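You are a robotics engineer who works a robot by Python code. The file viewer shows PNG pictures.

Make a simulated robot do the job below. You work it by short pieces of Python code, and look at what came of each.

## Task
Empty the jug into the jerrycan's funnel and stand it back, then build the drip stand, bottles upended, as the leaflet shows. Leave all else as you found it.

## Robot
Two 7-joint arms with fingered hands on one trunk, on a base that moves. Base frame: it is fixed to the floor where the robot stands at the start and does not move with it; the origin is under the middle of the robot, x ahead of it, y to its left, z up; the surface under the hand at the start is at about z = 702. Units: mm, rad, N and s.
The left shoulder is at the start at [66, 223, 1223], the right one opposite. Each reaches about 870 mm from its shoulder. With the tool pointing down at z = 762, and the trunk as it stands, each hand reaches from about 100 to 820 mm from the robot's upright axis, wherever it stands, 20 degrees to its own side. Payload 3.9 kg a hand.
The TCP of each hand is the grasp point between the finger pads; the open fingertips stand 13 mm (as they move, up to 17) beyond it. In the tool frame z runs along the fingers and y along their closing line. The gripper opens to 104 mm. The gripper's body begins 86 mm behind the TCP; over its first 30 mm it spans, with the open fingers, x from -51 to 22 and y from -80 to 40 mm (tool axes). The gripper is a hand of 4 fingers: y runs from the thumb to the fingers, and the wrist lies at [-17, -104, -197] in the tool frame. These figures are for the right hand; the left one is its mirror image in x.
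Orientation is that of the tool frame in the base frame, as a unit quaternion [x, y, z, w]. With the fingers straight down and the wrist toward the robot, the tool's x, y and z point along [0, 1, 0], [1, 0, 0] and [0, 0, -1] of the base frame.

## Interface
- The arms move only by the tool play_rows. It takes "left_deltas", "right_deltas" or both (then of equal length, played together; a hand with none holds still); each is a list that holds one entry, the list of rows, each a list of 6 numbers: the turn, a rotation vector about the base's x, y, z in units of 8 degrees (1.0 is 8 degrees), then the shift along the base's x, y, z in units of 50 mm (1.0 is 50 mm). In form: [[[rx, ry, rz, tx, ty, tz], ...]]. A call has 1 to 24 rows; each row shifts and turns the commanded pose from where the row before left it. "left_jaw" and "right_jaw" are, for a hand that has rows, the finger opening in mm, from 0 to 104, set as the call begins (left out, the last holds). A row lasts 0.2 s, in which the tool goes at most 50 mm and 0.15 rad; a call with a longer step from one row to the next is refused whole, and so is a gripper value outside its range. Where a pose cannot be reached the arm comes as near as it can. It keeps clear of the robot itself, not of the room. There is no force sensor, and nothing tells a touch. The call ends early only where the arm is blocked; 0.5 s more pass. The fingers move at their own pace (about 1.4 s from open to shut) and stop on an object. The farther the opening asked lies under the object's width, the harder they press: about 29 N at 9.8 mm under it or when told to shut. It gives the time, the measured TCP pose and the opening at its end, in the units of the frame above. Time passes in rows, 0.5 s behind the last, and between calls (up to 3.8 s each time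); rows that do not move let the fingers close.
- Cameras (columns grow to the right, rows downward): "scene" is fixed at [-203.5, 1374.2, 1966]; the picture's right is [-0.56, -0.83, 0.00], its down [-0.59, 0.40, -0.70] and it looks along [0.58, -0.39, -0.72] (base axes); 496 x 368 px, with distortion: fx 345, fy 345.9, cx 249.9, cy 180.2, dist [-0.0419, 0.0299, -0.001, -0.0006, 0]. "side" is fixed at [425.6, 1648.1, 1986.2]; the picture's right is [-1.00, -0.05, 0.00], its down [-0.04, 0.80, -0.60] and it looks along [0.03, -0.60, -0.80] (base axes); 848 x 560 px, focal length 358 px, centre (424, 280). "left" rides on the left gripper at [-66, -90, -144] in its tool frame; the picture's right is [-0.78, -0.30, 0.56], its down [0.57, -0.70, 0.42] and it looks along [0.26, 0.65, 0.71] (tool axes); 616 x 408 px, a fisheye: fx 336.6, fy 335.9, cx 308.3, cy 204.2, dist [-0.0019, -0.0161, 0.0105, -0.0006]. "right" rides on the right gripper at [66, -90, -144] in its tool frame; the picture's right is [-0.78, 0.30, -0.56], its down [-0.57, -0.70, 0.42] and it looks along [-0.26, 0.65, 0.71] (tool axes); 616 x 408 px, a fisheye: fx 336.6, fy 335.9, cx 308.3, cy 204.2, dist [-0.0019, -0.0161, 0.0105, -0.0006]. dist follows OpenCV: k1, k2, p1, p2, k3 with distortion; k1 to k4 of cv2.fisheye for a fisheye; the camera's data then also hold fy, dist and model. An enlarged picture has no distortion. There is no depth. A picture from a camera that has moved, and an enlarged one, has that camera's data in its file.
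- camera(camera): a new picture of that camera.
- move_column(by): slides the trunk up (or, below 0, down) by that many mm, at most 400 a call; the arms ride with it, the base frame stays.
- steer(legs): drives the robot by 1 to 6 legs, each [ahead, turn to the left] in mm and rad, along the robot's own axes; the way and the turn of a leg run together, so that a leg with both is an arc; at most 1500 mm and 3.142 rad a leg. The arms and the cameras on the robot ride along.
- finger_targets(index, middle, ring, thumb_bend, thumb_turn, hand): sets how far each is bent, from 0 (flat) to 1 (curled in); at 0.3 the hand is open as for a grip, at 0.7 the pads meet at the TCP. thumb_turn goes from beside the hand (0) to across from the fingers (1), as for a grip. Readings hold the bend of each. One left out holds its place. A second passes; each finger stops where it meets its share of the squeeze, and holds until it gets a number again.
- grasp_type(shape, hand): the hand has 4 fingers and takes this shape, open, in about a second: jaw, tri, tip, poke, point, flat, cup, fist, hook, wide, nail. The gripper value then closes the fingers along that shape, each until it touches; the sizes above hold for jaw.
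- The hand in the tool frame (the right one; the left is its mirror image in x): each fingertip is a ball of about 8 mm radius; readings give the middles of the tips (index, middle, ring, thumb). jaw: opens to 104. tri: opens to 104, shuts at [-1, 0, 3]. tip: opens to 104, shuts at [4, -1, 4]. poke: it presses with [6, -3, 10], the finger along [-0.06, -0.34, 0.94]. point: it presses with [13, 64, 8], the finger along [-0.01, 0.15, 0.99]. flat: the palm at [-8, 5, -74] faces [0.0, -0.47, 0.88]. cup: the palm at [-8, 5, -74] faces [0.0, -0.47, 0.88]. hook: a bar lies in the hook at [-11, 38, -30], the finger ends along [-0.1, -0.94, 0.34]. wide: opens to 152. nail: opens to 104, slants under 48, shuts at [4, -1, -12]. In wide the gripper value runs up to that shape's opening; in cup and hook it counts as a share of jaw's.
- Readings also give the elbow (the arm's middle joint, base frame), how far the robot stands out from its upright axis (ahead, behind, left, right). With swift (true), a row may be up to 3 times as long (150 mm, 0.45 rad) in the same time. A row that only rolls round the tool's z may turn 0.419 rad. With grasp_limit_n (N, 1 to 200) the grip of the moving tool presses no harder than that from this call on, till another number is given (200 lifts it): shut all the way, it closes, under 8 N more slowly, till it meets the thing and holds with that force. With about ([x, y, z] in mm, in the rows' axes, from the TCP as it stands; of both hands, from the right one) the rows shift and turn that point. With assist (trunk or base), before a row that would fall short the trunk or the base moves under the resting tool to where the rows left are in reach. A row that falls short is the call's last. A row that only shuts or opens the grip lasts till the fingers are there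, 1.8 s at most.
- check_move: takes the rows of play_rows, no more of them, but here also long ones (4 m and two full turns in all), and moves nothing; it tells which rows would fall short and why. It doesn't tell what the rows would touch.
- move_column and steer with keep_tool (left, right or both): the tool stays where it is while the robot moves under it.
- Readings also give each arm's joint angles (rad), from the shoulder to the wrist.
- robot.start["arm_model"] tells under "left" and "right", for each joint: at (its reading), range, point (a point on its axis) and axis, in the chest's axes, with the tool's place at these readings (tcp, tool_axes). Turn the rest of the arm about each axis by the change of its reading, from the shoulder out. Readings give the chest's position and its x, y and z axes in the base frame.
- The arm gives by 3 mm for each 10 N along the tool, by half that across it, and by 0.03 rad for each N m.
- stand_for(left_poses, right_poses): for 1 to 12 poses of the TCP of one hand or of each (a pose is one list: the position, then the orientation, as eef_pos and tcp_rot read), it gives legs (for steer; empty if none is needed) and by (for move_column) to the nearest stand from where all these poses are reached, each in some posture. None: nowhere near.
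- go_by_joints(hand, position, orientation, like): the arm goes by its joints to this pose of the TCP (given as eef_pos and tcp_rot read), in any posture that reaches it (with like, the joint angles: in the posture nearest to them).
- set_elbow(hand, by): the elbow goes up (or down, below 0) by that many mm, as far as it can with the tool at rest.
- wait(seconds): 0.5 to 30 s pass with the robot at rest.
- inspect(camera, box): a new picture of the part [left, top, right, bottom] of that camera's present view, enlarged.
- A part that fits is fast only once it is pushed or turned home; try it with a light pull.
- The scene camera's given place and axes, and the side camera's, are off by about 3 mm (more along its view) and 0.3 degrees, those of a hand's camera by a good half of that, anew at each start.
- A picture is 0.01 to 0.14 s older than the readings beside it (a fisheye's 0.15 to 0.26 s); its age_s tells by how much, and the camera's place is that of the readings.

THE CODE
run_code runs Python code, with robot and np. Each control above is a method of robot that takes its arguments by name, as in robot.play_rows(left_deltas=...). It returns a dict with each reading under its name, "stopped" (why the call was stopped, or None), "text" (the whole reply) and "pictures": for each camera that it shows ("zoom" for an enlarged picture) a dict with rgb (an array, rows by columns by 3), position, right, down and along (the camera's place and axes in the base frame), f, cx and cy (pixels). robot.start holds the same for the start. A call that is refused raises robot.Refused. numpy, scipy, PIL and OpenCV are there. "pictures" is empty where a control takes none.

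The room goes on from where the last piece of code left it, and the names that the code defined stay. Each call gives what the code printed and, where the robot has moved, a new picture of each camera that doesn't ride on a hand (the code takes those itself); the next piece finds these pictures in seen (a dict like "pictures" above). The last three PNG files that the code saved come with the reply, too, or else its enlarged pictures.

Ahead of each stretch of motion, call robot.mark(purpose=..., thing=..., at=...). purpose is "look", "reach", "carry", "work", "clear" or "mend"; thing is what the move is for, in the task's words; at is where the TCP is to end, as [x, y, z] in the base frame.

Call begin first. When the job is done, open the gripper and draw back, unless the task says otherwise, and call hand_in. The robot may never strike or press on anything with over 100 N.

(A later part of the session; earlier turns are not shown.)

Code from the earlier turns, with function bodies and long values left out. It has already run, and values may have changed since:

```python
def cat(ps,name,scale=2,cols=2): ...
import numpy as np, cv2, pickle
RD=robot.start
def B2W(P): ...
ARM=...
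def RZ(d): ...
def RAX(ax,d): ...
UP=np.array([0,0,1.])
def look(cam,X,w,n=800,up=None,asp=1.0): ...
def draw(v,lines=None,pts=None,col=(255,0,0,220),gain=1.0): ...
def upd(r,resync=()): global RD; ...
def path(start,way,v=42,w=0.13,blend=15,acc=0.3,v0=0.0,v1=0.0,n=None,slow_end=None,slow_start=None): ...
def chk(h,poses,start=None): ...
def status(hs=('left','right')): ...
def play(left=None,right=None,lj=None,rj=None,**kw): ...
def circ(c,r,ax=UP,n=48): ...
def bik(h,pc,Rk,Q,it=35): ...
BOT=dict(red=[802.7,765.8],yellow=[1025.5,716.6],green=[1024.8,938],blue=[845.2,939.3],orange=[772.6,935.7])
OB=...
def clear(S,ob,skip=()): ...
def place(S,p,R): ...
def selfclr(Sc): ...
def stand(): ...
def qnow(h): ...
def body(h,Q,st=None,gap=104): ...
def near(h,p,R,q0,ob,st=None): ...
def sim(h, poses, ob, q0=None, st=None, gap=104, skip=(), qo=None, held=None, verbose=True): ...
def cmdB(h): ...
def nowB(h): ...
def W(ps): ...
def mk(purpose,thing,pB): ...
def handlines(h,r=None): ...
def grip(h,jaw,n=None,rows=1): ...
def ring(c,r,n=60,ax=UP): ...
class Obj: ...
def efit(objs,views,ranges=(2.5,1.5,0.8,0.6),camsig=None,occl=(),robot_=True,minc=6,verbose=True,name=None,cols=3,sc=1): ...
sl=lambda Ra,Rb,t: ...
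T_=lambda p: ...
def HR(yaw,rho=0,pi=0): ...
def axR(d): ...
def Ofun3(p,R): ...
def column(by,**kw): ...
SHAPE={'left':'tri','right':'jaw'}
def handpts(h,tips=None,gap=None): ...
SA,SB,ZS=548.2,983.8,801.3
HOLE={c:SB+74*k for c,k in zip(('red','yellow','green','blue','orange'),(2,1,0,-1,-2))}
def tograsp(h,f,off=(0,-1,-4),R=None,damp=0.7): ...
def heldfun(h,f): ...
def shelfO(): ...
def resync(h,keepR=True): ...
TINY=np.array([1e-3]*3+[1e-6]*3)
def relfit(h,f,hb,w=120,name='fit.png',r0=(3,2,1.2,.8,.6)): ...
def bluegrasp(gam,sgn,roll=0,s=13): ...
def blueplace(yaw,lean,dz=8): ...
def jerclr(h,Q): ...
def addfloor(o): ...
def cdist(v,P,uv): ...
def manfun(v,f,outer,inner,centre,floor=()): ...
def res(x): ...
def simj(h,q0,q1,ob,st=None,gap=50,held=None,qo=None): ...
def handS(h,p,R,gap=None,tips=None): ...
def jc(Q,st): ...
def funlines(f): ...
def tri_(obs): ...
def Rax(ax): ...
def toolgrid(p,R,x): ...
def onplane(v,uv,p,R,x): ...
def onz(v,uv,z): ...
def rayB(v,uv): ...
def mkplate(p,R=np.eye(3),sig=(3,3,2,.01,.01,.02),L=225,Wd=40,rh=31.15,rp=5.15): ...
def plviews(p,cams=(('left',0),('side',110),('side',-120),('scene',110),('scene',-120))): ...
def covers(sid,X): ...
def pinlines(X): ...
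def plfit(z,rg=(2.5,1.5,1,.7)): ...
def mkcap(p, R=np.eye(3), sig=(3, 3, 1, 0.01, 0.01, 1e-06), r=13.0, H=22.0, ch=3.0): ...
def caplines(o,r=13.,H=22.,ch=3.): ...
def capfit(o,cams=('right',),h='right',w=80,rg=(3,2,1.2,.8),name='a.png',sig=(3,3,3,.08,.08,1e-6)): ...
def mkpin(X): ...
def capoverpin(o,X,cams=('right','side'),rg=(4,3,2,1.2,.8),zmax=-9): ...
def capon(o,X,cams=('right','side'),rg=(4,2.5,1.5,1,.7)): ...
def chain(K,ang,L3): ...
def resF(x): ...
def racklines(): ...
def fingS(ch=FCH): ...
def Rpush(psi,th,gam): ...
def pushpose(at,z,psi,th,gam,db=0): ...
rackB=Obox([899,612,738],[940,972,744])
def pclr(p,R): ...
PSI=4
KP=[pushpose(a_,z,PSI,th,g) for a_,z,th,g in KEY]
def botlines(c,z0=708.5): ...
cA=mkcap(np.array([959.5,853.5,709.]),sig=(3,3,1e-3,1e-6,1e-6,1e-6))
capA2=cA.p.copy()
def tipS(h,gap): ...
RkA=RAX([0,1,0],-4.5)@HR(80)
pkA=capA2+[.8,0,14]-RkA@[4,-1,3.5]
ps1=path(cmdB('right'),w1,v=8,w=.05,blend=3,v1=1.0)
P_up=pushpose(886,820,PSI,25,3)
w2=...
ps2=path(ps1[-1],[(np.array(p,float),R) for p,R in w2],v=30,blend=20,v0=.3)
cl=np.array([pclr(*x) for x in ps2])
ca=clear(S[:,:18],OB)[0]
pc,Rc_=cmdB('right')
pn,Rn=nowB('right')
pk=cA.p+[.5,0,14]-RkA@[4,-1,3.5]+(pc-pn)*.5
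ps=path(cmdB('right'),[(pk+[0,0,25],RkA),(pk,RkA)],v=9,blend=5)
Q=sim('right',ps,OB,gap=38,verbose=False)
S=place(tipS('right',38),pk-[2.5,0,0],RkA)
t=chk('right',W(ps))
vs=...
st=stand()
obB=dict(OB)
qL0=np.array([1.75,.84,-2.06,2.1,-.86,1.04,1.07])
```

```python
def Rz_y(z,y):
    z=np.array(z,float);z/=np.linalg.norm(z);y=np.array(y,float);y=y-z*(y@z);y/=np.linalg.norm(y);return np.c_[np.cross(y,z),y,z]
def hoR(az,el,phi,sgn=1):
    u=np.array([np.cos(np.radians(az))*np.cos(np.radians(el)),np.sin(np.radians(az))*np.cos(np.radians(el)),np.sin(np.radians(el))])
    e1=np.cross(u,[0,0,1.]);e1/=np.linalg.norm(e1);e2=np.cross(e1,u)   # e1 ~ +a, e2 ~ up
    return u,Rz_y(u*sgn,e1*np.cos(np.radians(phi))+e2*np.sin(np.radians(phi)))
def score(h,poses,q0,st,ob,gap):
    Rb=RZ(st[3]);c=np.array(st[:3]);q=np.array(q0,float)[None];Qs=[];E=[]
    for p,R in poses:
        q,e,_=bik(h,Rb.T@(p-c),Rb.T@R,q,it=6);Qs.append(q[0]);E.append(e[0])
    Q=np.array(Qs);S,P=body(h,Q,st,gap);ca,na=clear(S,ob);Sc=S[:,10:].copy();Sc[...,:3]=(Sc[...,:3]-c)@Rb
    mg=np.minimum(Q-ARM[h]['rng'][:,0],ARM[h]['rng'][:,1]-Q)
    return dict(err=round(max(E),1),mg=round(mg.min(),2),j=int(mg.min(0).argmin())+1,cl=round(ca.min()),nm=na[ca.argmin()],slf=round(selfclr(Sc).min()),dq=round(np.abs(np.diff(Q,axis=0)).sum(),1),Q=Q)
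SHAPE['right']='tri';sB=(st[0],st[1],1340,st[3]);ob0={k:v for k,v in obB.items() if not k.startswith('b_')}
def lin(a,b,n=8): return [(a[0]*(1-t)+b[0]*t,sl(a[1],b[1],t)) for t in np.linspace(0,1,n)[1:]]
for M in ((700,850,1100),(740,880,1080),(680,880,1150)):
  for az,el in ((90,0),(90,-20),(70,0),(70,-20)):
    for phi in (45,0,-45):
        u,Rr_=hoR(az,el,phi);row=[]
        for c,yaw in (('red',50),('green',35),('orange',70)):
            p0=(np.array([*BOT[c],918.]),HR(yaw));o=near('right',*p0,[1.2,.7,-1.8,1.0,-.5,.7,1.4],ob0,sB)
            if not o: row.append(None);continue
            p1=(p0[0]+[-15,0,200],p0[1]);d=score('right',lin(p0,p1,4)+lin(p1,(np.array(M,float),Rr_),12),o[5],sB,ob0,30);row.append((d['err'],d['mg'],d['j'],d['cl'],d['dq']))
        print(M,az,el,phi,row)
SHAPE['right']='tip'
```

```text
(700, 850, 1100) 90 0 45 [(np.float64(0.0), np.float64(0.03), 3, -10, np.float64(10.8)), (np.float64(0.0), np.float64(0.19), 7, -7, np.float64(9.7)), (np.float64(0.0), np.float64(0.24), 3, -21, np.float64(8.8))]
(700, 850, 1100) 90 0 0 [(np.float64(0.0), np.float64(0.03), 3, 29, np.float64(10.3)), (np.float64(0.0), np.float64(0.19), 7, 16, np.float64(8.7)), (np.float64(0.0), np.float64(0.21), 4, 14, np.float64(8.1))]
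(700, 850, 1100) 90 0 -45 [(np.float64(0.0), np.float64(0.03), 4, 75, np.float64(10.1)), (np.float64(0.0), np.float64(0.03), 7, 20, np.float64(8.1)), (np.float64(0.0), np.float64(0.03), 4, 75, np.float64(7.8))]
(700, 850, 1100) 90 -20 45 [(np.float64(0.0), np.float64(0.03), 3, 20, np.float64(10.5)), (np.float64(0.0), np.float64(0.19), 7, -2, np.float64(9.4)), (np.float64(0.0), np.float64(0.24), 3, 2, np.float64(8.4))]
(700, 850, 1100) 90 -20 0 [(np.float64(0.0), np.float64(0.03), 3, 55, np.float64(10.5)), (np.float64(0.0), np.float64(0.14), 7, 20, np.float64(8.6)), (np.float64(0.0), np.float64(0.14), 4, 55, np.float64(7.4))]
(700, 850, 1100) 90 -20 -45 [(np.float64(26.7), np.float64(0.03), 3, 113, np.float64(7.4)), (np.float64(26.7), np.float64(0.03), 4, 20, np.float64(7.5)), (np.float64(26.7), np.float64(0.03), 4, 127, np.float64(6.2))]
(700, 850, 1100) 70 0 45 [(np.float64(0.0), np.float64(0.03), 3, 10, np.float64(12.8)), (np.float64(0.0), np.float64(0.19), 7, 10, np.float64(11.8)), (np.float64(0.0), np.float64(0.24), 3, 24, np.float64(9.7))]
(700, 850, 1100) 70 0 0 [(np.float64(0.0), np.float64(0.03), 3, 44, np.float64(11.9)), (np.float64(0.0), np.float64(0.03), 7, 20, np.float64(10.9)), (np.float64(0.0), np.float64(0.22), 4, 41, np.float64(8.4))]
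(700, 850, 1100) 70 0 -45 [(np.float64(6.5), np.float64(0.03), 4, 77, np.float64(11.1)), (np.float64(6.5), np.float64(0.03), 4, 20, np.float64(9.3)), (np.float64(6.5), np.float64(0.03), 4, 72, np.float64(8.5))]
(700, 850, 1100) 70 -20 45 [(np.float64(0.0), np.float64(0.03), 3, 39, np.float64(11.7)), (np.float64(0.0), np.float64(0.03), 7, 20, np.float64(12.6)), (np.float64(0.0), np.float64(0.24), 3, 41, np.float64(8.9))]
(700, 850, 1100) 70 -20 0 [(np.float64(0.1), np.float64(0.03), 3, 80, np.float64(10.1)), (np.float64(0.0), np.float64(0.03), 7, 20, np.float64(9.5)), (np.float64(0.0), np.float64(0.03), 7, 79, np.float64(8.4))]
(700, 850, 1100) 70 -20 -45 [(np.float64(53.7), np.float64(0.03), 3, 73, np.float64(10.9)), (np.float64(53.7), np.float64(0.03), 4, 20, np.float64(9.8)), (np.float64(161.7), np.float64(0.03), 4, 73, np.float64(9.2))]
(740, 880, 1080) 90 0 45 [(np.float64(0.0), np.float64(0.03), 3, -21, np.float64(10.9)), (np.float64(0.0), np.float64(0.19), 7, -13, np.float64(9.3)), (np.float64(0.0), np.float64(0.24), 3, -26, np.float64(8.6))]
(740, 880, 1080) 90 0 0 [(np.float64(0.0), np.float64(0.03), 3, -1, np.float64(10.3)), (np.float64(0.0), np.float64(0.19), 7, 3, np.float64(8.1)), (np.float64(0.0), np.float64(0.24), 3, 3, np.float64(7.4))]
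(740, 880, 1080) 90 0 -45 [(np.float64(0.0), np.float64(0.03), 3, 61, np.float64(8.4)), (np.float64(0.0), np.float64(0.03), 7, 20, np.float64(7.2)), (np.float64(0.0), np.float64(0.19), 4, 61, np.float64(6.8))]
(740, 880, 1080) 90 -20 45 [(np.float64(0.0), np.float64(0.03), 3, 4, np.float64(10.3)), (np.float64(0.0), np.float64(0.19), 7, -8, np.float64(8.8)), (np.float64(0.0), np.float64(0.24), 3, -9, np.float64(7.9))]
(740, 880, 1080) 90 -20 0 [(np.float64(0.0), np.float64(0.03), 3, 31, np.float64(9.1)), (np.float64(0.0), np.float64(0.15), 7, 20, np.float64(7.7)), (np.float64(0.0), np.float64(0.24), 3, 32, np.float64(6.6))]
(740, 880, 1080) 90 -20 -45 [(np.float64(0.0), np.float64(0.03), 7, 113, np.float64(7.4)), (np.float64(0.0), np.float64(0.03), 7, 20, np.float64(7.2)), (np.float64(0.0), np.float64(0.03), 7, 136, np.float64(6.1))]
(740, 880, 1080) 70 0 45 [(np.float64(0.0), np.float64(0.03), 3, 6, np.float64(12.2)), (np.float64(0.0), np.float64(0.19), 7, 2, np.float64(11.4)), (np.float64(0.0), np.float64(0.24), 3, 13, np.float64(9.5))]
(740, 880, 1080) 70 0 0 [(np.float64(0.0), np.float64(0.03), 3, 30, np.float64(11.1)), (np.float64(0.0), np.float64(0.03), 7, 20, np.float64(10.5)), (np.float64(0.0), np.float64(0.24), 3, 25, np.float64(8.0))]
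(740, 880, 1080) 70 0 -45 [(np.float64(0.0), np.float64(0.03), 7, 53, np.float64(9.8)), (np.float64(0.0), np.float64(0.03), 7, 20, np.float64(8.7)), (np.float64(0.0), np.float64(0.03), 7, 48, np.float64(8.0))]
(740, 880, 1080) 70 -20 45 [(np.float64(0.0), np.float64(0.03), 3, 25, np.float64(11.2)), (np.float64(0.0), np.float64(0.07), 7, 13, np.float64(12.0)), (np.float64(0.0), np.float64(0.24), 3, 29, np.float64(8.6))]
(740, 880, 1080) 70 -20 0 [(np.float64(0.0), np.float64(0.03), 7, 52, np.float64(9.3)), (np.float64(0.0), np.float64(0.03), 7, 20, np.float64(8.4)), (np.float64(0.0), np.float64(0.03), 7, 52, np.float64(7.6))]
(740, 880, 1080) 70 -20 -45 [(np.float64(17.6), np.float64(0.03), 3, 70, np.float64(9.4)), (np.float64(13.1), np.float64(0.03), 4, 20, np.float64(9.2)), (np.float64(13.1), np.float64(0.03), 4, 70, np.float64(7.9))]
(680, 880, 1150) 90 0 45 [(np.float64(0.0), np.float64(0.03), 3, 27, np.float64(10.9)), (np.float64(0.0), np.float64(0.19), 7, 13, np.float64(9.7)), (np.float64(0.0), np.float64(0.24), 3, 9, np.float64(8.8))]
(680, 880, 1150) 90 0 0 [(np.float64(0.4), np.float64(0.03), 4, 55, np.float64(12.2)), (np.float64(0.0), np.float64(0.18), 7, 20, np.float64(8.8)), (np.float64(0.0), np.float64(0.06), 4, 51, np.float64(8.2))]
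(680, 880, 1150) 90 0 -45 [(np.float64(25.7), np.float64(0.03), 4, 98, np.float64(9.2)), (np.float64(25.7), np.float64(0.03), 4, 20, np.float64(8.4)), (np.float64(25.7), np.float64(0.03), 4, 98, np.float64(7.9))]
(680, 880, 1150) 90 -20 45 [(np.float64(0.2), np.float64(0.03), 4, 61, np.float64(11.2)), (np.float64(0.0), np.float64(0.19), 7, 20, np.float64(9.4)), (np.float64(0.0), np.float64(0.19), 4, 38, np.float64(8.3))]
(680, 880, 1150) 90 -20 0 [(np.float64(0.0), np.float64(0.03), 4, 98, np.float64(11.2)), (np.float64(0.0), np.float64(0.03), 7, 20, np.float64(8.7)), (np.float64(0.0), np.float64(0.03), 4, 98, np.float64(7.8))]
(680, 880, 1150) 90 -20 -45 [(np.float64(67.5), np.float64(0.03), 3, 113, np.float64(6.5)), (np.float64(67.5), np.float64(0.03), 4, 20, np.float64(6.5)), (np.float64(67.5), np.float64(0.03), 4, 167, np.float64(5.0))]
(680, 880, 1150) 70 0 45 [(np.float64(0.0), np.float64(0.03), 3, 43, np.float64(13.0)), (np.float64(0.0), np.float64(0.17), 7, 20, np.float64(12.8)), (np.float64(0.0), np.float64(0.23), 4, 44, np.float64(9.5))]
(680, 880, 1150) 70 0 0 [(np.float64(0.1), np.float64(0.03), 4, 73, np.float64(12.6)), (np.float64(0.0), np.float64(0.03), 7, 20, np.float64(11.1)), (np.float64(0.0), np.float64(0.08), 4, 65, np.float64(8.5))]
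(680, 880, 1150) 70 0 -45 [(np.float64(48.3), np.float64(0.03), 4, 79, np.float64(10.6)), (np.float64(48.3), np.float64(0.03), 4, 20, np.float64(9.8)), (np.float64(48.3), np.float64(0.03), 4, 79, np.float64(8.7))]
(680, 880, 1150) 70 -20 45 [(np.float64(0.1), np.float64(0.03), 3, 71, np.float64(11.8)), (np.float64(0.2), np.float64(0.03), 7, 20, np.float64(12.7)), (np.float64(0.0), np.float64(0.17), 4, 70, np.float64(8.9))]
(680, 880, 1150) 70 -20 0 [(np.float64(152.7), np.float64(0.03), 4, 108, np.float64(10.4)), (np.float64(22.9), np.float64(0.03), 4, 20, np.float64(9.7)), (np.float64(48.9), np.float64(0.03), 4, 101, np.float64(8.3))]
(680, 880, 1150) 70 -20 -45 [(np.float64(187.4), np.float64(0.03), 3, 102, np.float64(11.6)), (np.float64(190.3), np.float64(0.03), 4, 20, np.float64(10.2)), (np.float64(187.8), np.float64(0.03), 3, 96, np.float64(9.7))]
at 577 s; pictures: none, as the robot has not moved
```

```python
def fl(d): return (float(d['err']),float(d['mg']),d['j'],int(d['cl']),float(d['dq']))
SHAPE['right']='tri';res=[]
for M in ((720,900,1100),(720,960,1100),(780,900,1100),(780,960,1100),(720,930,1180),(660,960,1100)):
  for az,el in ((90,0),(90,-20),(105,-10)):
    for phi in (90,135,180):
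        u,Rr_=hoR(az,el,phi);row=[]
        for c,yaw in (('red',120),('green',50),('orange',130)):
            p0=(np.array([*BOT[c],918.]),HR(yaw,-12 if c=='green' else 0));o=near('right',*p0,[1.3,.7,-2.0,1.0,-.5,.9,.9],ob0,sB)
            if not o: row.append(None);continue
            p1=(p0[0]+[-15,0,150],p0[1]);d=score('right',lin(p0,p1,3)+lin(p1,(np.array(M,float),Rr_),10),o[5],sB,ob0,30);row.append(fl(d))
        ok=[x for x in row if x];res.append((min(min(x[1]*100,x[3]) for x in ok),M,az,el,phi,row,d['Q'][-1].round(2).tolist()))
for x in sorted(res,key=lambda x:-x[0])[:14]: print(x)
SHAPE['right']='tip'
```

```text
(14.000000000000002, (720, 900, 1100), 90, -20, 135, [(0.0, 0.55, 3, 68, 4.1), (0.0, 0.14, 3, 22, 8.5), (0.0, 0.58, 3, 62, 4.6)], [0.86, 1.09, -1.48, 1.67, 0.01, 1.29, 0.16])
(14.000000000000002, (720, 900, 1100), 90, -20, 180, [(0.0, 0.55, 3, 102, 4.0), (0.0, 0.14, 3, 22, 8.9), (0.0, 0.58, 3, 120, 4.5)], [1.04, 1.12, -1.51, 1.67, -0.36, 1.3, -0.25])
(14.000000000000002, (720, 900, 1100), 105, -10, 135, [(0.0, 0.32, 6, 69, 4.7), (0.0, 0.14, 3, 22, 9.0), (0.0, 0.32, 6, 61, 4.9)], [0.92, 0.85, -1.54, 1.34, 0.01, 1.68, 0.13])
(14.000000000000002, (720, 900, 1100), 105, -10, 180, [(0.0, 0.38, 6, 97, 4.8), (0.0, 0.14, 3, 22, 9.9), (0.0, 0.37, 6, 108, 5.0)], [1.05, 0.91, -1.52, 1.39, -0.35, 1.64, -0.44])
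(14.000000000000002, (720, 960, 1100), 90, -20, 135, [(0.0, 0.55, 3, 82, 4.2), (0.0, 0.14, 3, 19, 8.3), (0.0, 0.58, 3, 70, 4.4)], [0.85, 0.95, -1.44, 1.65, -0.02, 1.17, 0.21])
(14.000000000000002, (720, 960, 1100), 90, -20, 180, [(0.0, 0.55, 3, 102, 4.0), (0.0, 0.14, 3, 22, 8.6), (0.0, 0.58, 3, 126, 4.2)], [1.05, 0.97, -1.48, 1.64, -0.38, 1.21, -0.17])
(14.000000000000002, (720, 960, 1100), 105, -10, 135, [(0.0, 0.42, 6, 85, 4.7), (0.0, 0.14, 3, 22, 8.9), (0.0, 0.42, 6, 74, 4.8)], [0.93, 0.72, -1.51, 1.31, 0.0, 1.59, 0.16])
(14.000000000000002, (720, 960, 1100), 105, -10, 180, [(0.0, 0.46, 6, 102, 4.8), (0.0, 0.14, 3, 22, 9.8), (0.0, 0.45, 6, 116, 4.9)], [1.07, 0.77, -1.5, 1.35, -0.35, 1.56, -0.38])
(14.000000000000002, (780, 900, 1100), 90, -20, 135, [(0.0, 0.55, 3, 73, 4.2), (0.0, 0.14, 3, 22, 8.4), (0.0, 0.58, 3, 66, 4.6)], [0.93, 0.95, -1.48, 1.4, 0.04, 1.41, 0.21])
(14.000000000000002, (780, 900, 1100), 90, -20, 180, [(0.0, 0.55, 3, 102, 4.2), (0.0, 0.14, 3, 22, 8.8), (0.0, 0.57, 6, 123, 4.5)], [1.1, 0.97, -1.51, 1.4, -0.33, 1.43, -0.26])
(14.000000000000002, (780, 960, 1100), 90, -20, 135, [(0.0, 0.55, 3, 90, 4.3), (0.0, 0.14, 3, 22, 8.2), (0.0, 0.58, 3, 79, 4.4)], [0.93, 0.82, -1.45, 1.38, 0.01, 1.3, 0.25])
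(14.000000000000002, (780, 960, 1100), 90, -20, 180, [(0.0, 0.55, 3, 102, 4.2), (0.0, 0.14, 3, 22, 8.7), (0.0, 0.58, 3, 131, 4.3)], [1.11, 0.84, -1.49, 1.36, -0.34, 1.35, -0.19])
(14.000000000000002, (780, 960, 1100), 105, -10, 90, [(0.0, 0.55, 3, 61, 4.4), (0.0, 0.14, 3, 22, 7.7), (0.0, 0.58, 3, 53, 4.3)], [0.85, 0.7, -1.49, 1.28, 0.35, 1.4, 0.74])
(14.000000000000002, (780, 960, 1100), 105, -10, 135, [(0.0, 0.24, 6, 101, 5.2), (0.0, 0.14, 3, 22, 9.1), (0.0, 0.24, 6, 98, 5.3)], [1.0, 0.55, -1.53, 0.95, 0.06, 1.77, 0.2])
at 577 s; pictures: none, as the robot has not moved
```

```python
SHAPE['right']='tri';sB=(st[0],st[1],1310,st[3]);res=[]
for M in ((720,860,1100),(720,900,1100),(760,880,1120),(700,880,1150),(760,840,1150)):
  for az,el in ((90,0),(90,-12)):
    for phi in (90,135,180):
        u,Rl_=hoR(az,el,phi,-1);row=[];ph=np.array(M)+u*186
        for c in ('red','orange'):
            p0=(np.array([SA,HOLE[c],990.]),HR(180));o=near('left',*p0,qL0,ob0,sB)
            Rt=RAX([0,1,0],10)@HR(180);p1=(np.array([SA,HOLE[c],940.])-Rt[:,2]*186,Rt)
            d=score('left',lin(p0,p1,4)+lin(p1,(ph,Rl_),10)+lin((ph,Rl_),(ph+u*70,Rl_),3),o[5],sB,{k:v for k,v in ob0.items()},70);row.append(fl(d)+(d['slf'],))
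        ur,Rr_=hoR(az,el,135);o=near('right',M,Rr_,[0.86,1.09,-1.48,1.67,0.01,1.29,0.16],ob0,sB)
        res.append((min(min(x[1]*100,x[3]) for x in row),M,az,el,phi,row,(float(o[1]),o[2]) if o else None))
for x in sorted(res,key=lambda x:-x[0])[:16]: print(x)
for c in ('green','yellow'):
    for yaw,tilt in ((60,5),(70,10),(80,10),(80,15),(90,15)):
        o=near('right',[*BOT[c],918],RAX([0,1,0],-tilt)@HR(yaw),[1.2,.7,-1.8,1.0,-.5,.7,1.4],obB,sB);print(c,yaw,tilt,(o[1:4],o[5].round(2).tolist()) if o else None)
SHAPE['right']='tip'
```

```text
(23.0, (760, 840, 1150), 90, 0, 90, [(0.0, 0.23, 6, 91, 5.2, 83), (0.0, 0.39, 6, 78, 5.1, 70)], (0.37, 22))
(19.0, (720, 860, 1100), 90, 0, 180, [(0.0, 0.21, 6, 91, 5.8, 83), (0.0, 0.19, 6, 78, 6.6, 70)], (0.42, 1))
(17.0, (700, 880, 1150), 90, 0, 180, [(0.0, 0.18, 6, 91, 5.3, 83), (0.0, 0.17, 6, 78, 6.6, 70)], (0.55, 31))
(17.0, (760, 840, 1150), 90, 0, 180, [(0.0, 0.18, 6, 91, 5.7, 83), (0.0, 0.17, 6, 78, 6.2, 70)], (0.37, 22))
(16.0, (700, 880, 1150), 90, 0, 90, [(0.0, 0.16, 6, 91, 4.8, 83), (0.0, 0.29, 6, 78, 5.6, 70)], (0.55, 31))
(14.000000000000002, (720, 860, 1100), 90, 0, 90, [(0.0, 0.14, 6, 73, 5.2, 83), (0.0, 0.29, 6, 73, 5.3, 70)], (0.42, 1))
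(10.0, (760, 880, 1120), 90, 0, 90, [(0.0, 0.1, 6, 91, 5.2, 83), (0.0, 0.25, 6, 78, 5.2, 70)], (0.42, 21))
(9.0, (720, 900, 1100), 90, 0, 180, [(0.0, 0.11, 6, 91, 5.8, 83), (0.0, 0.09, 6, 78, 6.8, 70)], (0.5, 12))
(8.0, (700, 880, 1150), 90, -12, 180, [(0.0, 0.09, 6, 91, 6.2, 83), (0.0, 0.08, 6, 78, 7.3, 70)], (0.64, 59))
(7.000000000000001, (760, 880, 1120), 90, 0, 180, [(0.0, 0.08, 6, 91, 5.9, 83), (0.0, 0.07, 6, 78, 6.6, 70)], (0.42, 21))
(7.000000000000001, (760, 840, 1150), 90, -12, 180, [(0.0, 0.07, 6, 91, 6.6, 83), (0.0, 0.07, 6, 78, 7.0, 70)], (0.49, 47))
(6.0, (720, 860, 1100), 90, -12, 180, [(0.0, 0.08, 6, 91, 6.8, 83), (0.0, 0.06, 6, 78, 7.4, 70)], (0.56, 22))
(6.0, (760, 840, 1150), 90, 0, 135, [(0.0, 0.06, 6, 91, 5.4, 83), (0.0, 0.14, 6, 78, 5.6, 70)], (0.37, 22))
(4.0, (720, 900, 1100), 90, 0, 90, [(0.0, 0.04, 6, 78, 5.2, 83), (0.0, 0.18, 6, 78, 5.4, 70)], (0.5, 12))
(3.0, (720, 860, 1100), 90, 0, 135, [(0.0, 0.03, 6, 91, 5.6, 83), (0.0, 0.09, 6, 78, 5.9, 70)], (0.42, 1))
(3.0, (720, 860, 1100), 90, -12, 90, [(0.0, 0.03, 6, 38, 6.9, 83), (0.0, 0.06, 6, 38, 5.7, 70)], (0.56, 22))
green 60 5 ((np.float64(0.47), 84, 'wall'), [1.3, 0.32, -1.92, 0.51, -0.36, 0.56, 1.91])
green 70 10 ((np.float64(0.46), 83, 'wall'), [1.27, 0.33, -1.84, 0.49, -0.37, 0.6, 1.66])
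green 80 10 ((np.float64(0.07), 65, 'wall'), [1.32, 0.15, -2.5, 0.26, 0.42, 0.81, 1.37])
green 80 15 ((np.float64(0.43), 82, 'wall'), [1.25, 0.32, -1.78, 0.47, -0.4, 0.65, 1.45])
green 90 15 ((np.float64(0.03), 65, 'wall'), [1.33, 0.15, -2.54, 0.28, 0.46, 0.84, 1.17])
yellow 60 5 ((np.float64(0.6), 68, 'jer'), [1.16, 0.73, -1.77, 0.63, -0.31, 0.73, 1.56])
yellow 70 10 ((np.float64(0.56), 64, 'jer'), [1.14, 0.72, -1.71, 0.6, -0.31, 0.79, 1.35])
yellow 80 10 ((np.float64(0.22), 64, 'wall'), [1.13, 0.54, -1.76, 0.25, -0.27, 1.05, 1.18])
yellow 80 15 ((np.float64(0.53), 62, 'jer'), [1.12, 0.7, -1.68, 0.57, -0.34, 0.85, 1.15])
yellow 90 15 ((np.float64(0.17), 63, 'wall'), [1.13, 0.51, -1.74, 0.21, -0.29, 1.11, 0.99])
at 577 s; pictures: none, as the robot has not moved
```

```python
SHAPE['right']='tri';rng_=np.random.default_rng(1);res=[]
pR0=(np.array([*BOT['red'],918.]),HR(125));qR0=near('right',*pR0,[1.3,.7,-2.0,1.0,-.5,.9,.9],ob0,sB)[5]
pL0=(np.array([SA,HOLE['green'],990.]),HR(180));qLi=near('left',*pL0,qL0,ob0,sB)[5];Rt=RAX([0,1,0],10)@HR(180);pL1=(np.array([SA,HOLE['green'],940.])-Rt[:,2]*186,Rt)
import time;t0=time.time()
while time.time()-t0<45:
    M=np.array([rng_.uniform(670,780),rng_.uniform(800,900),rng_.uniform(1100,1220)]).round();az=round(rng_.uniform(82,105));el=round(rng_.uniform(-10,10));fr=round(rng_.uniform(110,190));fl_=round(rng_.uniform(55,110))
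    u,Rr_=hoR(az,el,fr);_,Rl_=hoR(az,el,fl_,-1);ph=M+u*186
    p1=(pR0[0]+[-10,0,150],pR0[1]);a=score('right',lin(pR0,p1,3)+lin(p1,(M,Rr_),8),qR0,sB,ob0,30)
    if a['err']>1 or a['mg']<.25 or a['cl']<35: continue
    b=score('left',lin(pL0,pL1,3)+lin(pL1,(ph,Rl_),8)+lin((ph,Rl_),(ph+u*55,Rl_),2),qLi,sB,ob0,70)
    res.append((min(a['mg']*100,a['cl']*.7,b['mg']*100,b['cl']*.7)-(a['dq']+b['dq'])*1.0,M.tolist(),az,el,fr,fl_,fl(a),fl(b)))
print(len(res))
for x in sorted(res,key=lambda x:-x[0])[:10]: print(x)
SHAPE['right']='tip'
```

```text
217
(np.float64(36.3), [721.0, 856.0, 1168.0], 83, 5, 168, 71, (0.0, 0.55, 3, 68, 5.2), (0.0, 0.46, 4, 114, 4.5))
(np.float64(36.0), [726.0, 870.0, 1147.0], 86, 7, 186, 68, (0.0, 0.55, 3, 77, 5.4), (0.0, 0.46, 4, 114, 4.6))
(np.float64(35.3), [731.0, 856.0, 1160.0], 92, 2, 187, 80, (0.0, 0.49, 6, 82, 5.0), (0.0, 0.45, 6, 114, 4.7))
(np.float64(33.9), [737.0, 838.0, 1184.0], 83, 8, 178, 63, (0.0, 0.51, 6, 68, 5.3), (0.0, 0.44, 4, 114, 4.8))
(np.float64(32.9), [777.0, 871.0, 1205.0], 88, 3, 184, 57, (0.0, 0.49, 6, 104, 4.9), (0.0, 0.43, 6, 114, 5.2))
(np.float64(32.6), [690.0, 824.0, 1184.0], 87, 1, 174, 91, (0.0, 0.5, 6, 65, 4.9), (0.0, 0.42, 6, 114, 4.5))
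(np.float64(32.5), [741.0, 894.0, 1201.0], 95, 8, 183, 97, (0.0, 0.45, 6, 103, 5.1), (0.0, 0.42, 6, 114, 4.4))
(np.float64(32.4), [759.0, 844.0, 1185.0], 89, -6, 186, 59, (0.0, 0.49, 6, 100, 4.5), (0.0, 0.42, 6, 114, 5.1))
(np.float64(31.799999999999997), [741.0, 844.0, 1218.0], 85, 3, 126, 73, (0.0, 0.49, 6, 59, 4.8), (0.0, 0.46, 4, 114, 4.7))
(np.float64(31.5), [761.0, 895.0, 1199.0], 92, 7, 168, 84, (0.0, 0.41, 6, 100, 5.0), (0.0, 0.45, 6, 114, 4.5))
at 577 s; pictures: none, as the robot has not moved
```

```python
HO=dict(M=np.array([722,858,1160.]),az=86,el=3,fr=170,fl=75)
r=grip('right',0,8)
pn0,Rn0=nowB('right');relC=(Rn0.T@(cA.p-pn0),Rn0.T@cA.R)
if 15<RD['right_finger_gap']<27:
    mk('carry','black cap',pn0+[0,0,93])
    r=column(93);status();print(RD['right_fingertips'],RD['right_finger_gap'])
    pn,Rn=nowB('right');cA.p=pn+Rn@relC[0]+[0,0,1.5];cA.R=Rn@relC[1]
    vs=capfit(cA,cams=('right','scene'))
```

```text
right gap 22.9 tips [[7.9, 15.7, 4.8], [-10.9, -2.9, -50.6], [-30.0, -7.4, -58.1], [-0.7, -19.3, 2.0]] bend [0.64, 0.96, 0.98, 0.61, 1.0]
trunk moved 94.0
left B [ 730.65 1331.12 1120.6 ] err [ 0.65  1.12 -0.4 ] [ 0.09 -0.24  0.1 ] gap 93.6 q [ 1.83  1.53 -2.2   1.44 -0.88  1.77  0.35] elb [ 508.54 1388.56 1425.7 ]
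right B [965.42 850.55 818.7 ] err [-1.32 -0.52 -1.23] [-0.03 -0.06 -0.05] gap 16.8 q [ 1.03  0.34 -1.68  0.33 -0.44  0.83  1.33] elb [ 647.44  682.14 1170.7 ]
t 582.4 chest [ 307.43  921.98 1310.9 ] base [76.5, 966.9, 0.261]
[[7.5, 12.9, 2.9], [-10.8, -3.8, -52.6], [-29.7, -6.1, -59.9], [-0.2, -13.4, 2.4]] 16.8
[v0 o0 n27 0.13] [v1 o0 n26 0.25]
 obj 0 p [961.64 848.85 803.08] rot [0.74 1.2  0.23] +- [0.66 0.73 0.79] [1.62 1.26 0.  ]
cap mid in tool [ 3.22 -2.47  1.34] axis [ 0.02 -0.01  1.  ] base [961.64 848.85 803.08]
at 585 s; pictures: scene, side, a.png
```

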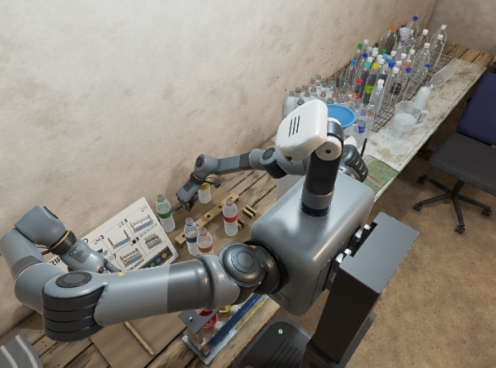

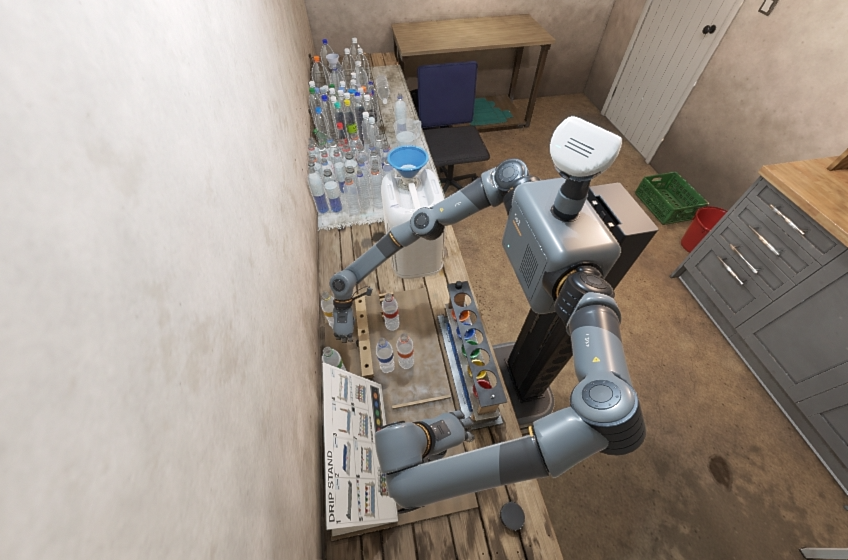

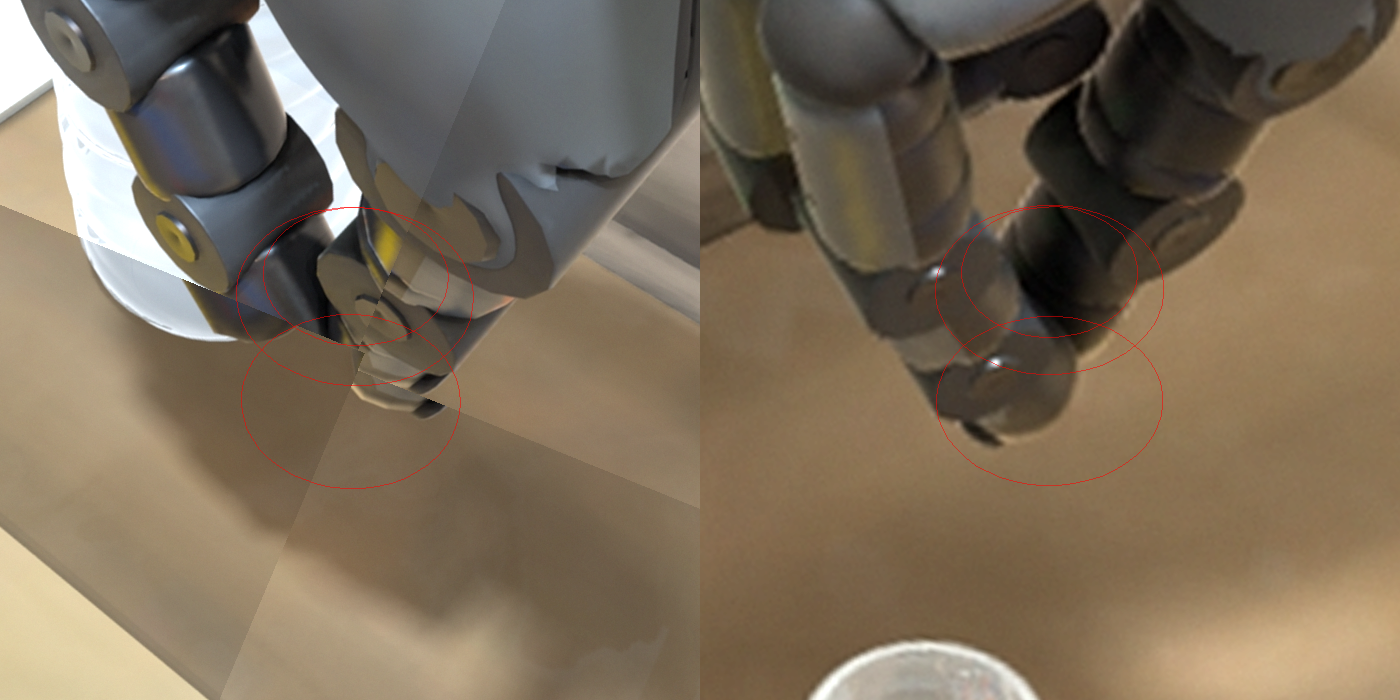

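```python
vs=[look(c,B2W(capA2+[0,0,12]),200,640,up=UP) for c in('right','side','scene')]
cA.p=capA2.copy();cA.R=np.eye(3)
cat([draw(v,caplines(cA),gain=1.4,col=(255,0,0,110)) for v in vs],'a.png',1,3)
```

```text
at 592 s; pictures: a.png
```

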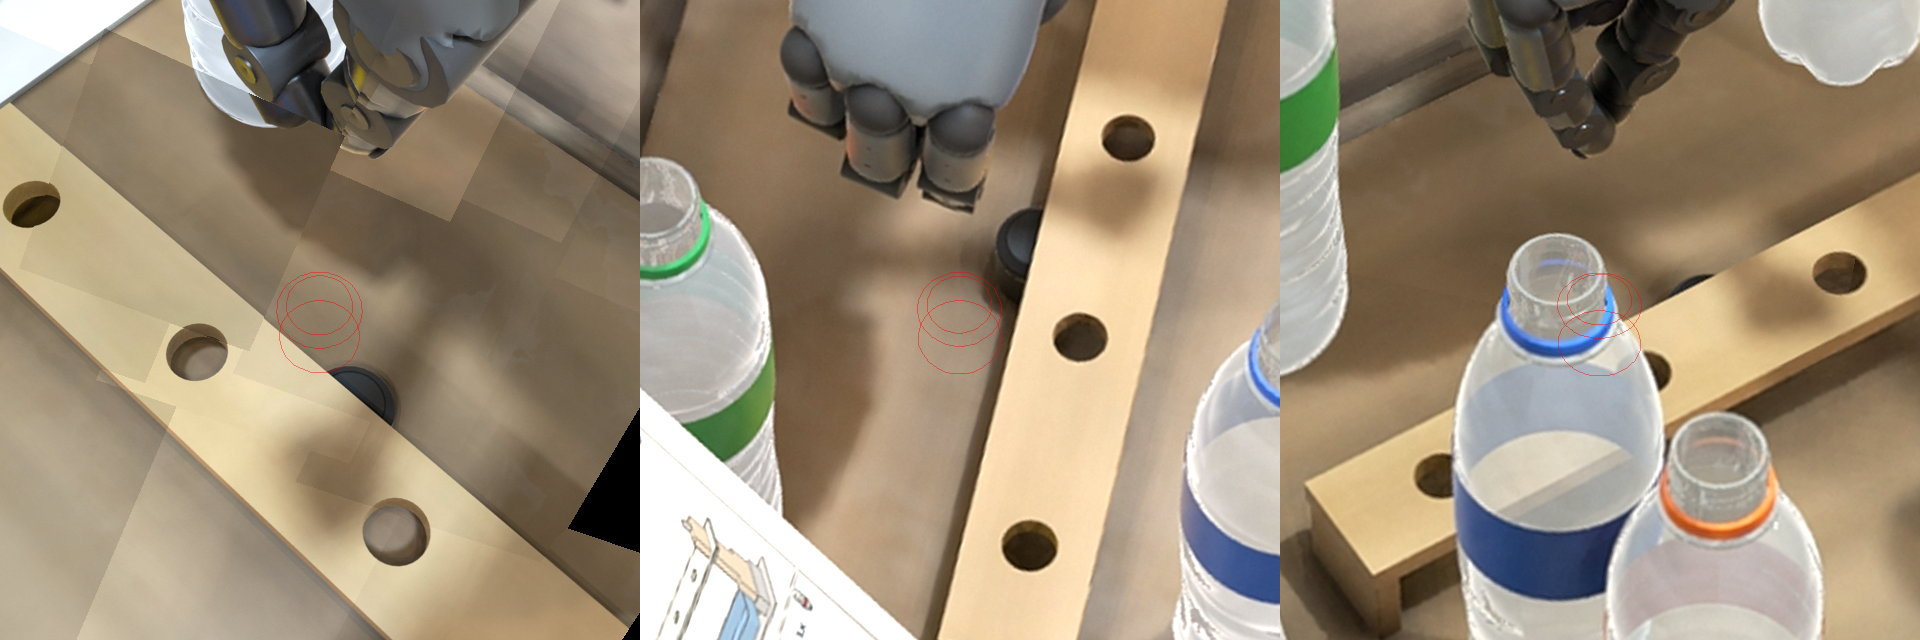

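```python
cA=mkcap(np.array([940.,828,709.]),sig=(3,3,1e-3,1e-6,1e-6,1e-6))
v=look('side',B2W(cA.p+[0,0,12]),70,640,up=UP)
e0=cA.edges
def ed_(o,p=None,R=None):
    E,D=e0(o);k=(E+cA.p)[:,0]>943;return E[k],D[k]
cA.edges=ed_;efit([cA],[v],ranges=(3,2,1.2),minc=3,robot_=False);cA.edges=e0;capA=cA.p.copy()
def prof(c,zs): return [B2W(circ([c[0],c[1],709+z],r_,UP,60)) for z,r_ in zs]
ZSP=((216,12.7),(200,15),(196,15),(147,29.5),(109,29.5),(0,24))
vs=[look(c,B2W(np.array([*BOT['red'],830.])),230,950,up=UP,asp=1.0) for c in('side','scene')]
cat([draw(v,prof(BOT['red'],ZSP),col=(0,0,255,120)) for v in vs],'a.png',1,2)
cat([draw(v,caplines(cA),gain=1.4,col=(255,0,0,110))],'b.png',1,1)
```

```text
[v0 o0 n60 0.22]
 obj 0 p [940.62 824.24 709.  ] rot [ 0. -0. -0.] +- [0.33 0.4  0.  ] [0. 0. 0.]
at 596 s; pictures: a.png, b.png
```

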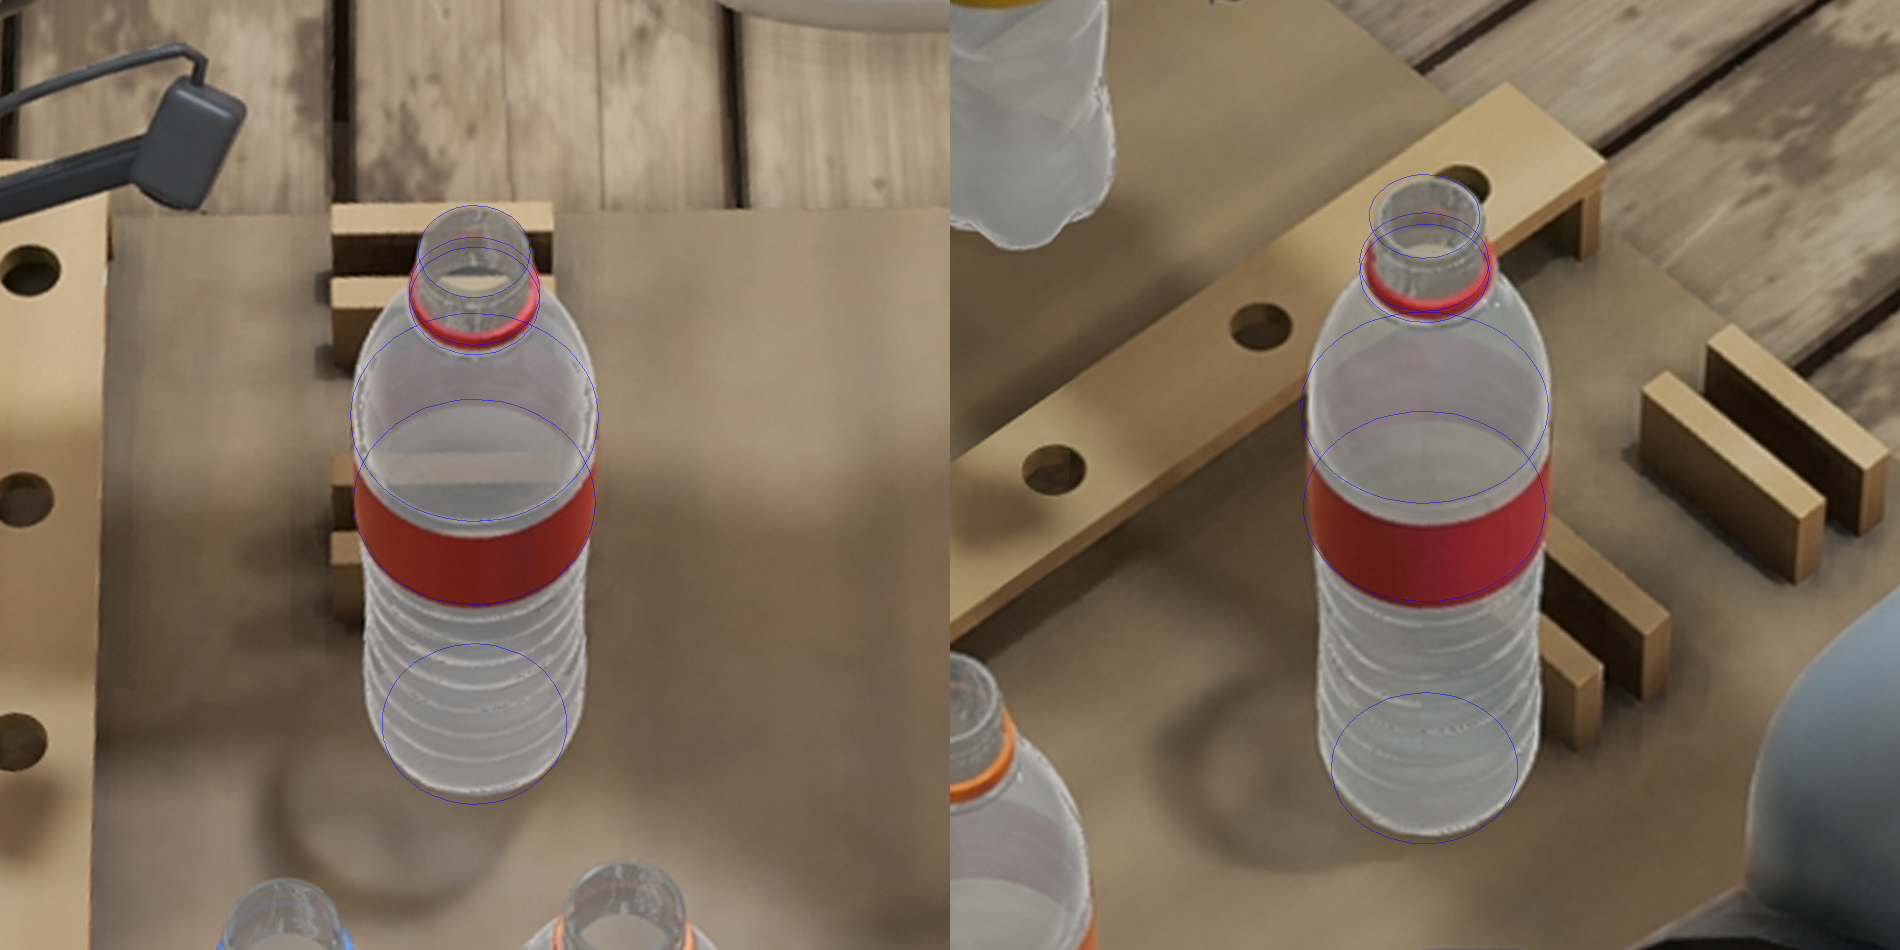

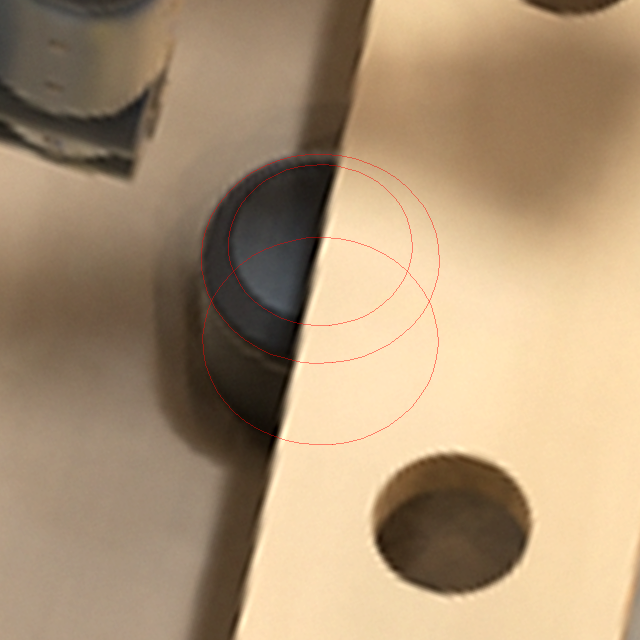

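```python
BP_={c:dict(z0=108.,z1=139.,r=29.4,H=215.5,rm=12.5) for c in BOT}
def mkbot(c,p,R=np.eye(3),sig=(3,3,3,.03,.03,1e-6),parts=('label','mouth')):
    o=Obj(ring([0,0,0],12,8),[],np.array(p,float),R,sig);o.c=c;o.parts=parts
    def ed(cam,p=None,R=None):
        q=BP_[c];cc=o.R.T@(cam-o.p);az=np.arctan2(cc[1],cc[0]);dd=np.hypot(cc[0],cc[1]);E=[];D=[]
        if 'label' in o.parts and dd>q['r']+1:
            ha=np.arccos(q['r']/dd)
            for z in [q[k] for k in ('z0','z1') if k not in o.parts]:
                for t in az+np.linspace(-ha,ha,40)*.92: E.append([q['r']*np.cos(t),q['r']*np.sin(t),z]);D.append([-np.sin(t),np.cos(t),0])
            for t in(az+ha,az-ha):
                for z in np.linspace(q['z0']+2,q['z1']-2,14): E.append([q['r']*np.cos(t),q['r']*np.sin(t),z]);D.append([0,0,1])
        if 'mouth' in o.parts and cc[2]>q['H']:
            for t in az+np.pi+np.linspace(-1.6,1.6,24): E.append([q['rm']*np.cos(t),q['rm']*np.sin(t),q['H']]);D.append([-np.sin(t),np.cos(t),0])
        if not E: E=[[0,0,0]];D=[[1,0,0]]
        return np.array(E,float),np.array(D,float)
    o.edges=ed;return o
def botl(o):
    q=BP_[o.c];return [B2W(circ([0,0,z],r_,UP,60)@o.R.T+o.p) for z,r_ in((q['H'],q['rm']),(199.5,14.8),(q['z1'],q['r']),(q['z0'],q['r']),(1,22),(14,29.4))]
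BO={c:mkbot(c,[*BOT[c],709.]) for c in BOT}
vb={c:[look(cam,B2W(np.array([*BOT[c],850.])),170,480,up=UP) for cam in('side','scene')] for c in BOT}
cat([draw(vb[c][k],botl(BO[c]),col=(255,0,255,140)) for k in(0,1) for c in BOT],'a.png',.8,5)
```

```text
at 603 s; pictures: a.png
```

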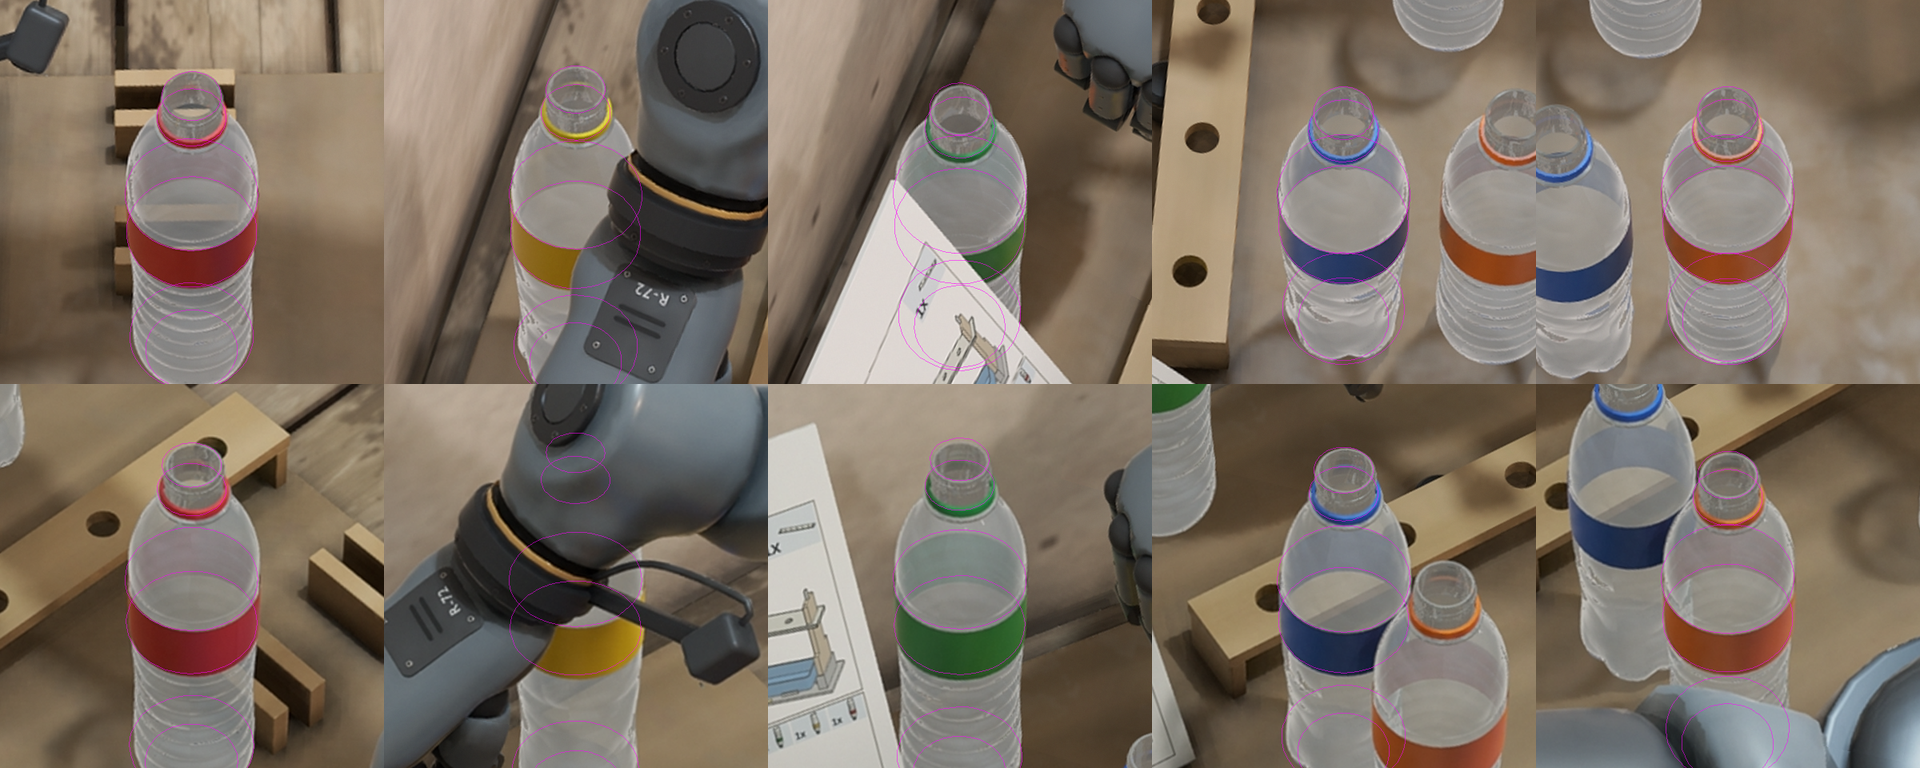

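```python
for c in('red','orange','blue','green'):
    BO[c].sig=np.array([2,2,1.5,1e-6,1e-6,1e-6]);efit([BO[c]],vb[c] if c!='green' else vb[c][1:]+[look('side',B2W(np.array([*BOT[c],915.])),60,480,up=UP)],ranges=(2,1.2,.8),minc=5)
SHAPE['right']='tri';SHAPE['left']='jaw'
uH,RrH=hoR(HO['az'],HO['el'],HO['fr']);_,RlH=hoR(HO['az'],HO['el'],HO['fl'],-1);MH=HO['M'];PLH=MH+uH*180
Rk=HR(125);mouth=BO['red'].p+[0,0,215.5];pk=mouth-Rk@[-.7,-1,-6.5]
pc,Rc_=cmdB('right')
psr=path(cmdB('right'),[(pc+[-15,-5,130],Rc_),(pk+[40,20,90],sl(Rc_,Rk,.8)),(pk+[0,0,50],Rk)],v=36,blend=30)
Q=sim('right',psr,OB,gap=50)
pc,Rc_=cmdB('left')
psl=path(cmdB('left'),[(PLH+uH*150,RlH)],v=36,blend=30)
Ql=sim('left',psl,OB,gap=84)
t1=chk('left',W(psl));t2=chk('right',W(psr));print(t1[:50],t2[:50])
if 'fall short' not in t1+t2:
    mk('reach','red bottle',pk)
    r=upd(robot.grasp_type(shape='tri',hand='right'))
    r=play(left=W(psl),right=W(psr),lj=84,rj=50);status()
    vs=[look(c,B2W(mouth+[0,0,-30]),150,640,up=UP) for c in('right','side','scene')]
    cat([draw(v,botl(BO['red']),col=(255,0,255,140)) for v in vs],'a.png',1,3)
```

```text
[v0 o0 n132 0.13] [v1 o0 n131 0.21]
 obj 0 p [802.47 765.05 708.21] rot [ 0. -0.  0.] +- [0.26 0.4  0.6 ] [0. 0. 0.]
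[v0 o0 n132 0.16] [v1 o0 n101 0.09]
 obj 0 p [772.57 935.28 708.12] rot [ 0. -0.  0.] +- [0.25 0.31 0.57] [0. 0. 0.]
[v0 o0 n132 0.16] [v1 o0 n122 0.21]
 obj 0 p [845.33 938.77 708.04] rot [ 0.  0. -0.] +- [0.27 0.32 0.59] [0. 0. 0.]
[v0 o0 n132 0.27] [v1 o0 n24 0.05]
 obj 0 p [1024.3   937.96  707.26] rot [-0.  0. -0.] +- [0.37 0.38 0.69] [0. 0. 0.]
right n=13 err 0.0 margin 0.36(q4@0) arm 75 b_yellow@0 hand 14 b_green@0 other 322 self 222 qend [ 1.25  1.08 -1.7   1.39 -0.75  1.17  1.17]
left n=19 err 18.1 margin 0.03(q3@6) arm 183 wall@5 hand 175 wall@5 other 324 self 294 qend [ 0.59  1.47 -1.32  1.67  0.59  1.65  1.02]
left hand would fall short: row 8, 9, 10, 11, 12,  every row is in reach
right fingertips at the last
at 607 s; pictures: scene, side, 2608_zoom.png
```

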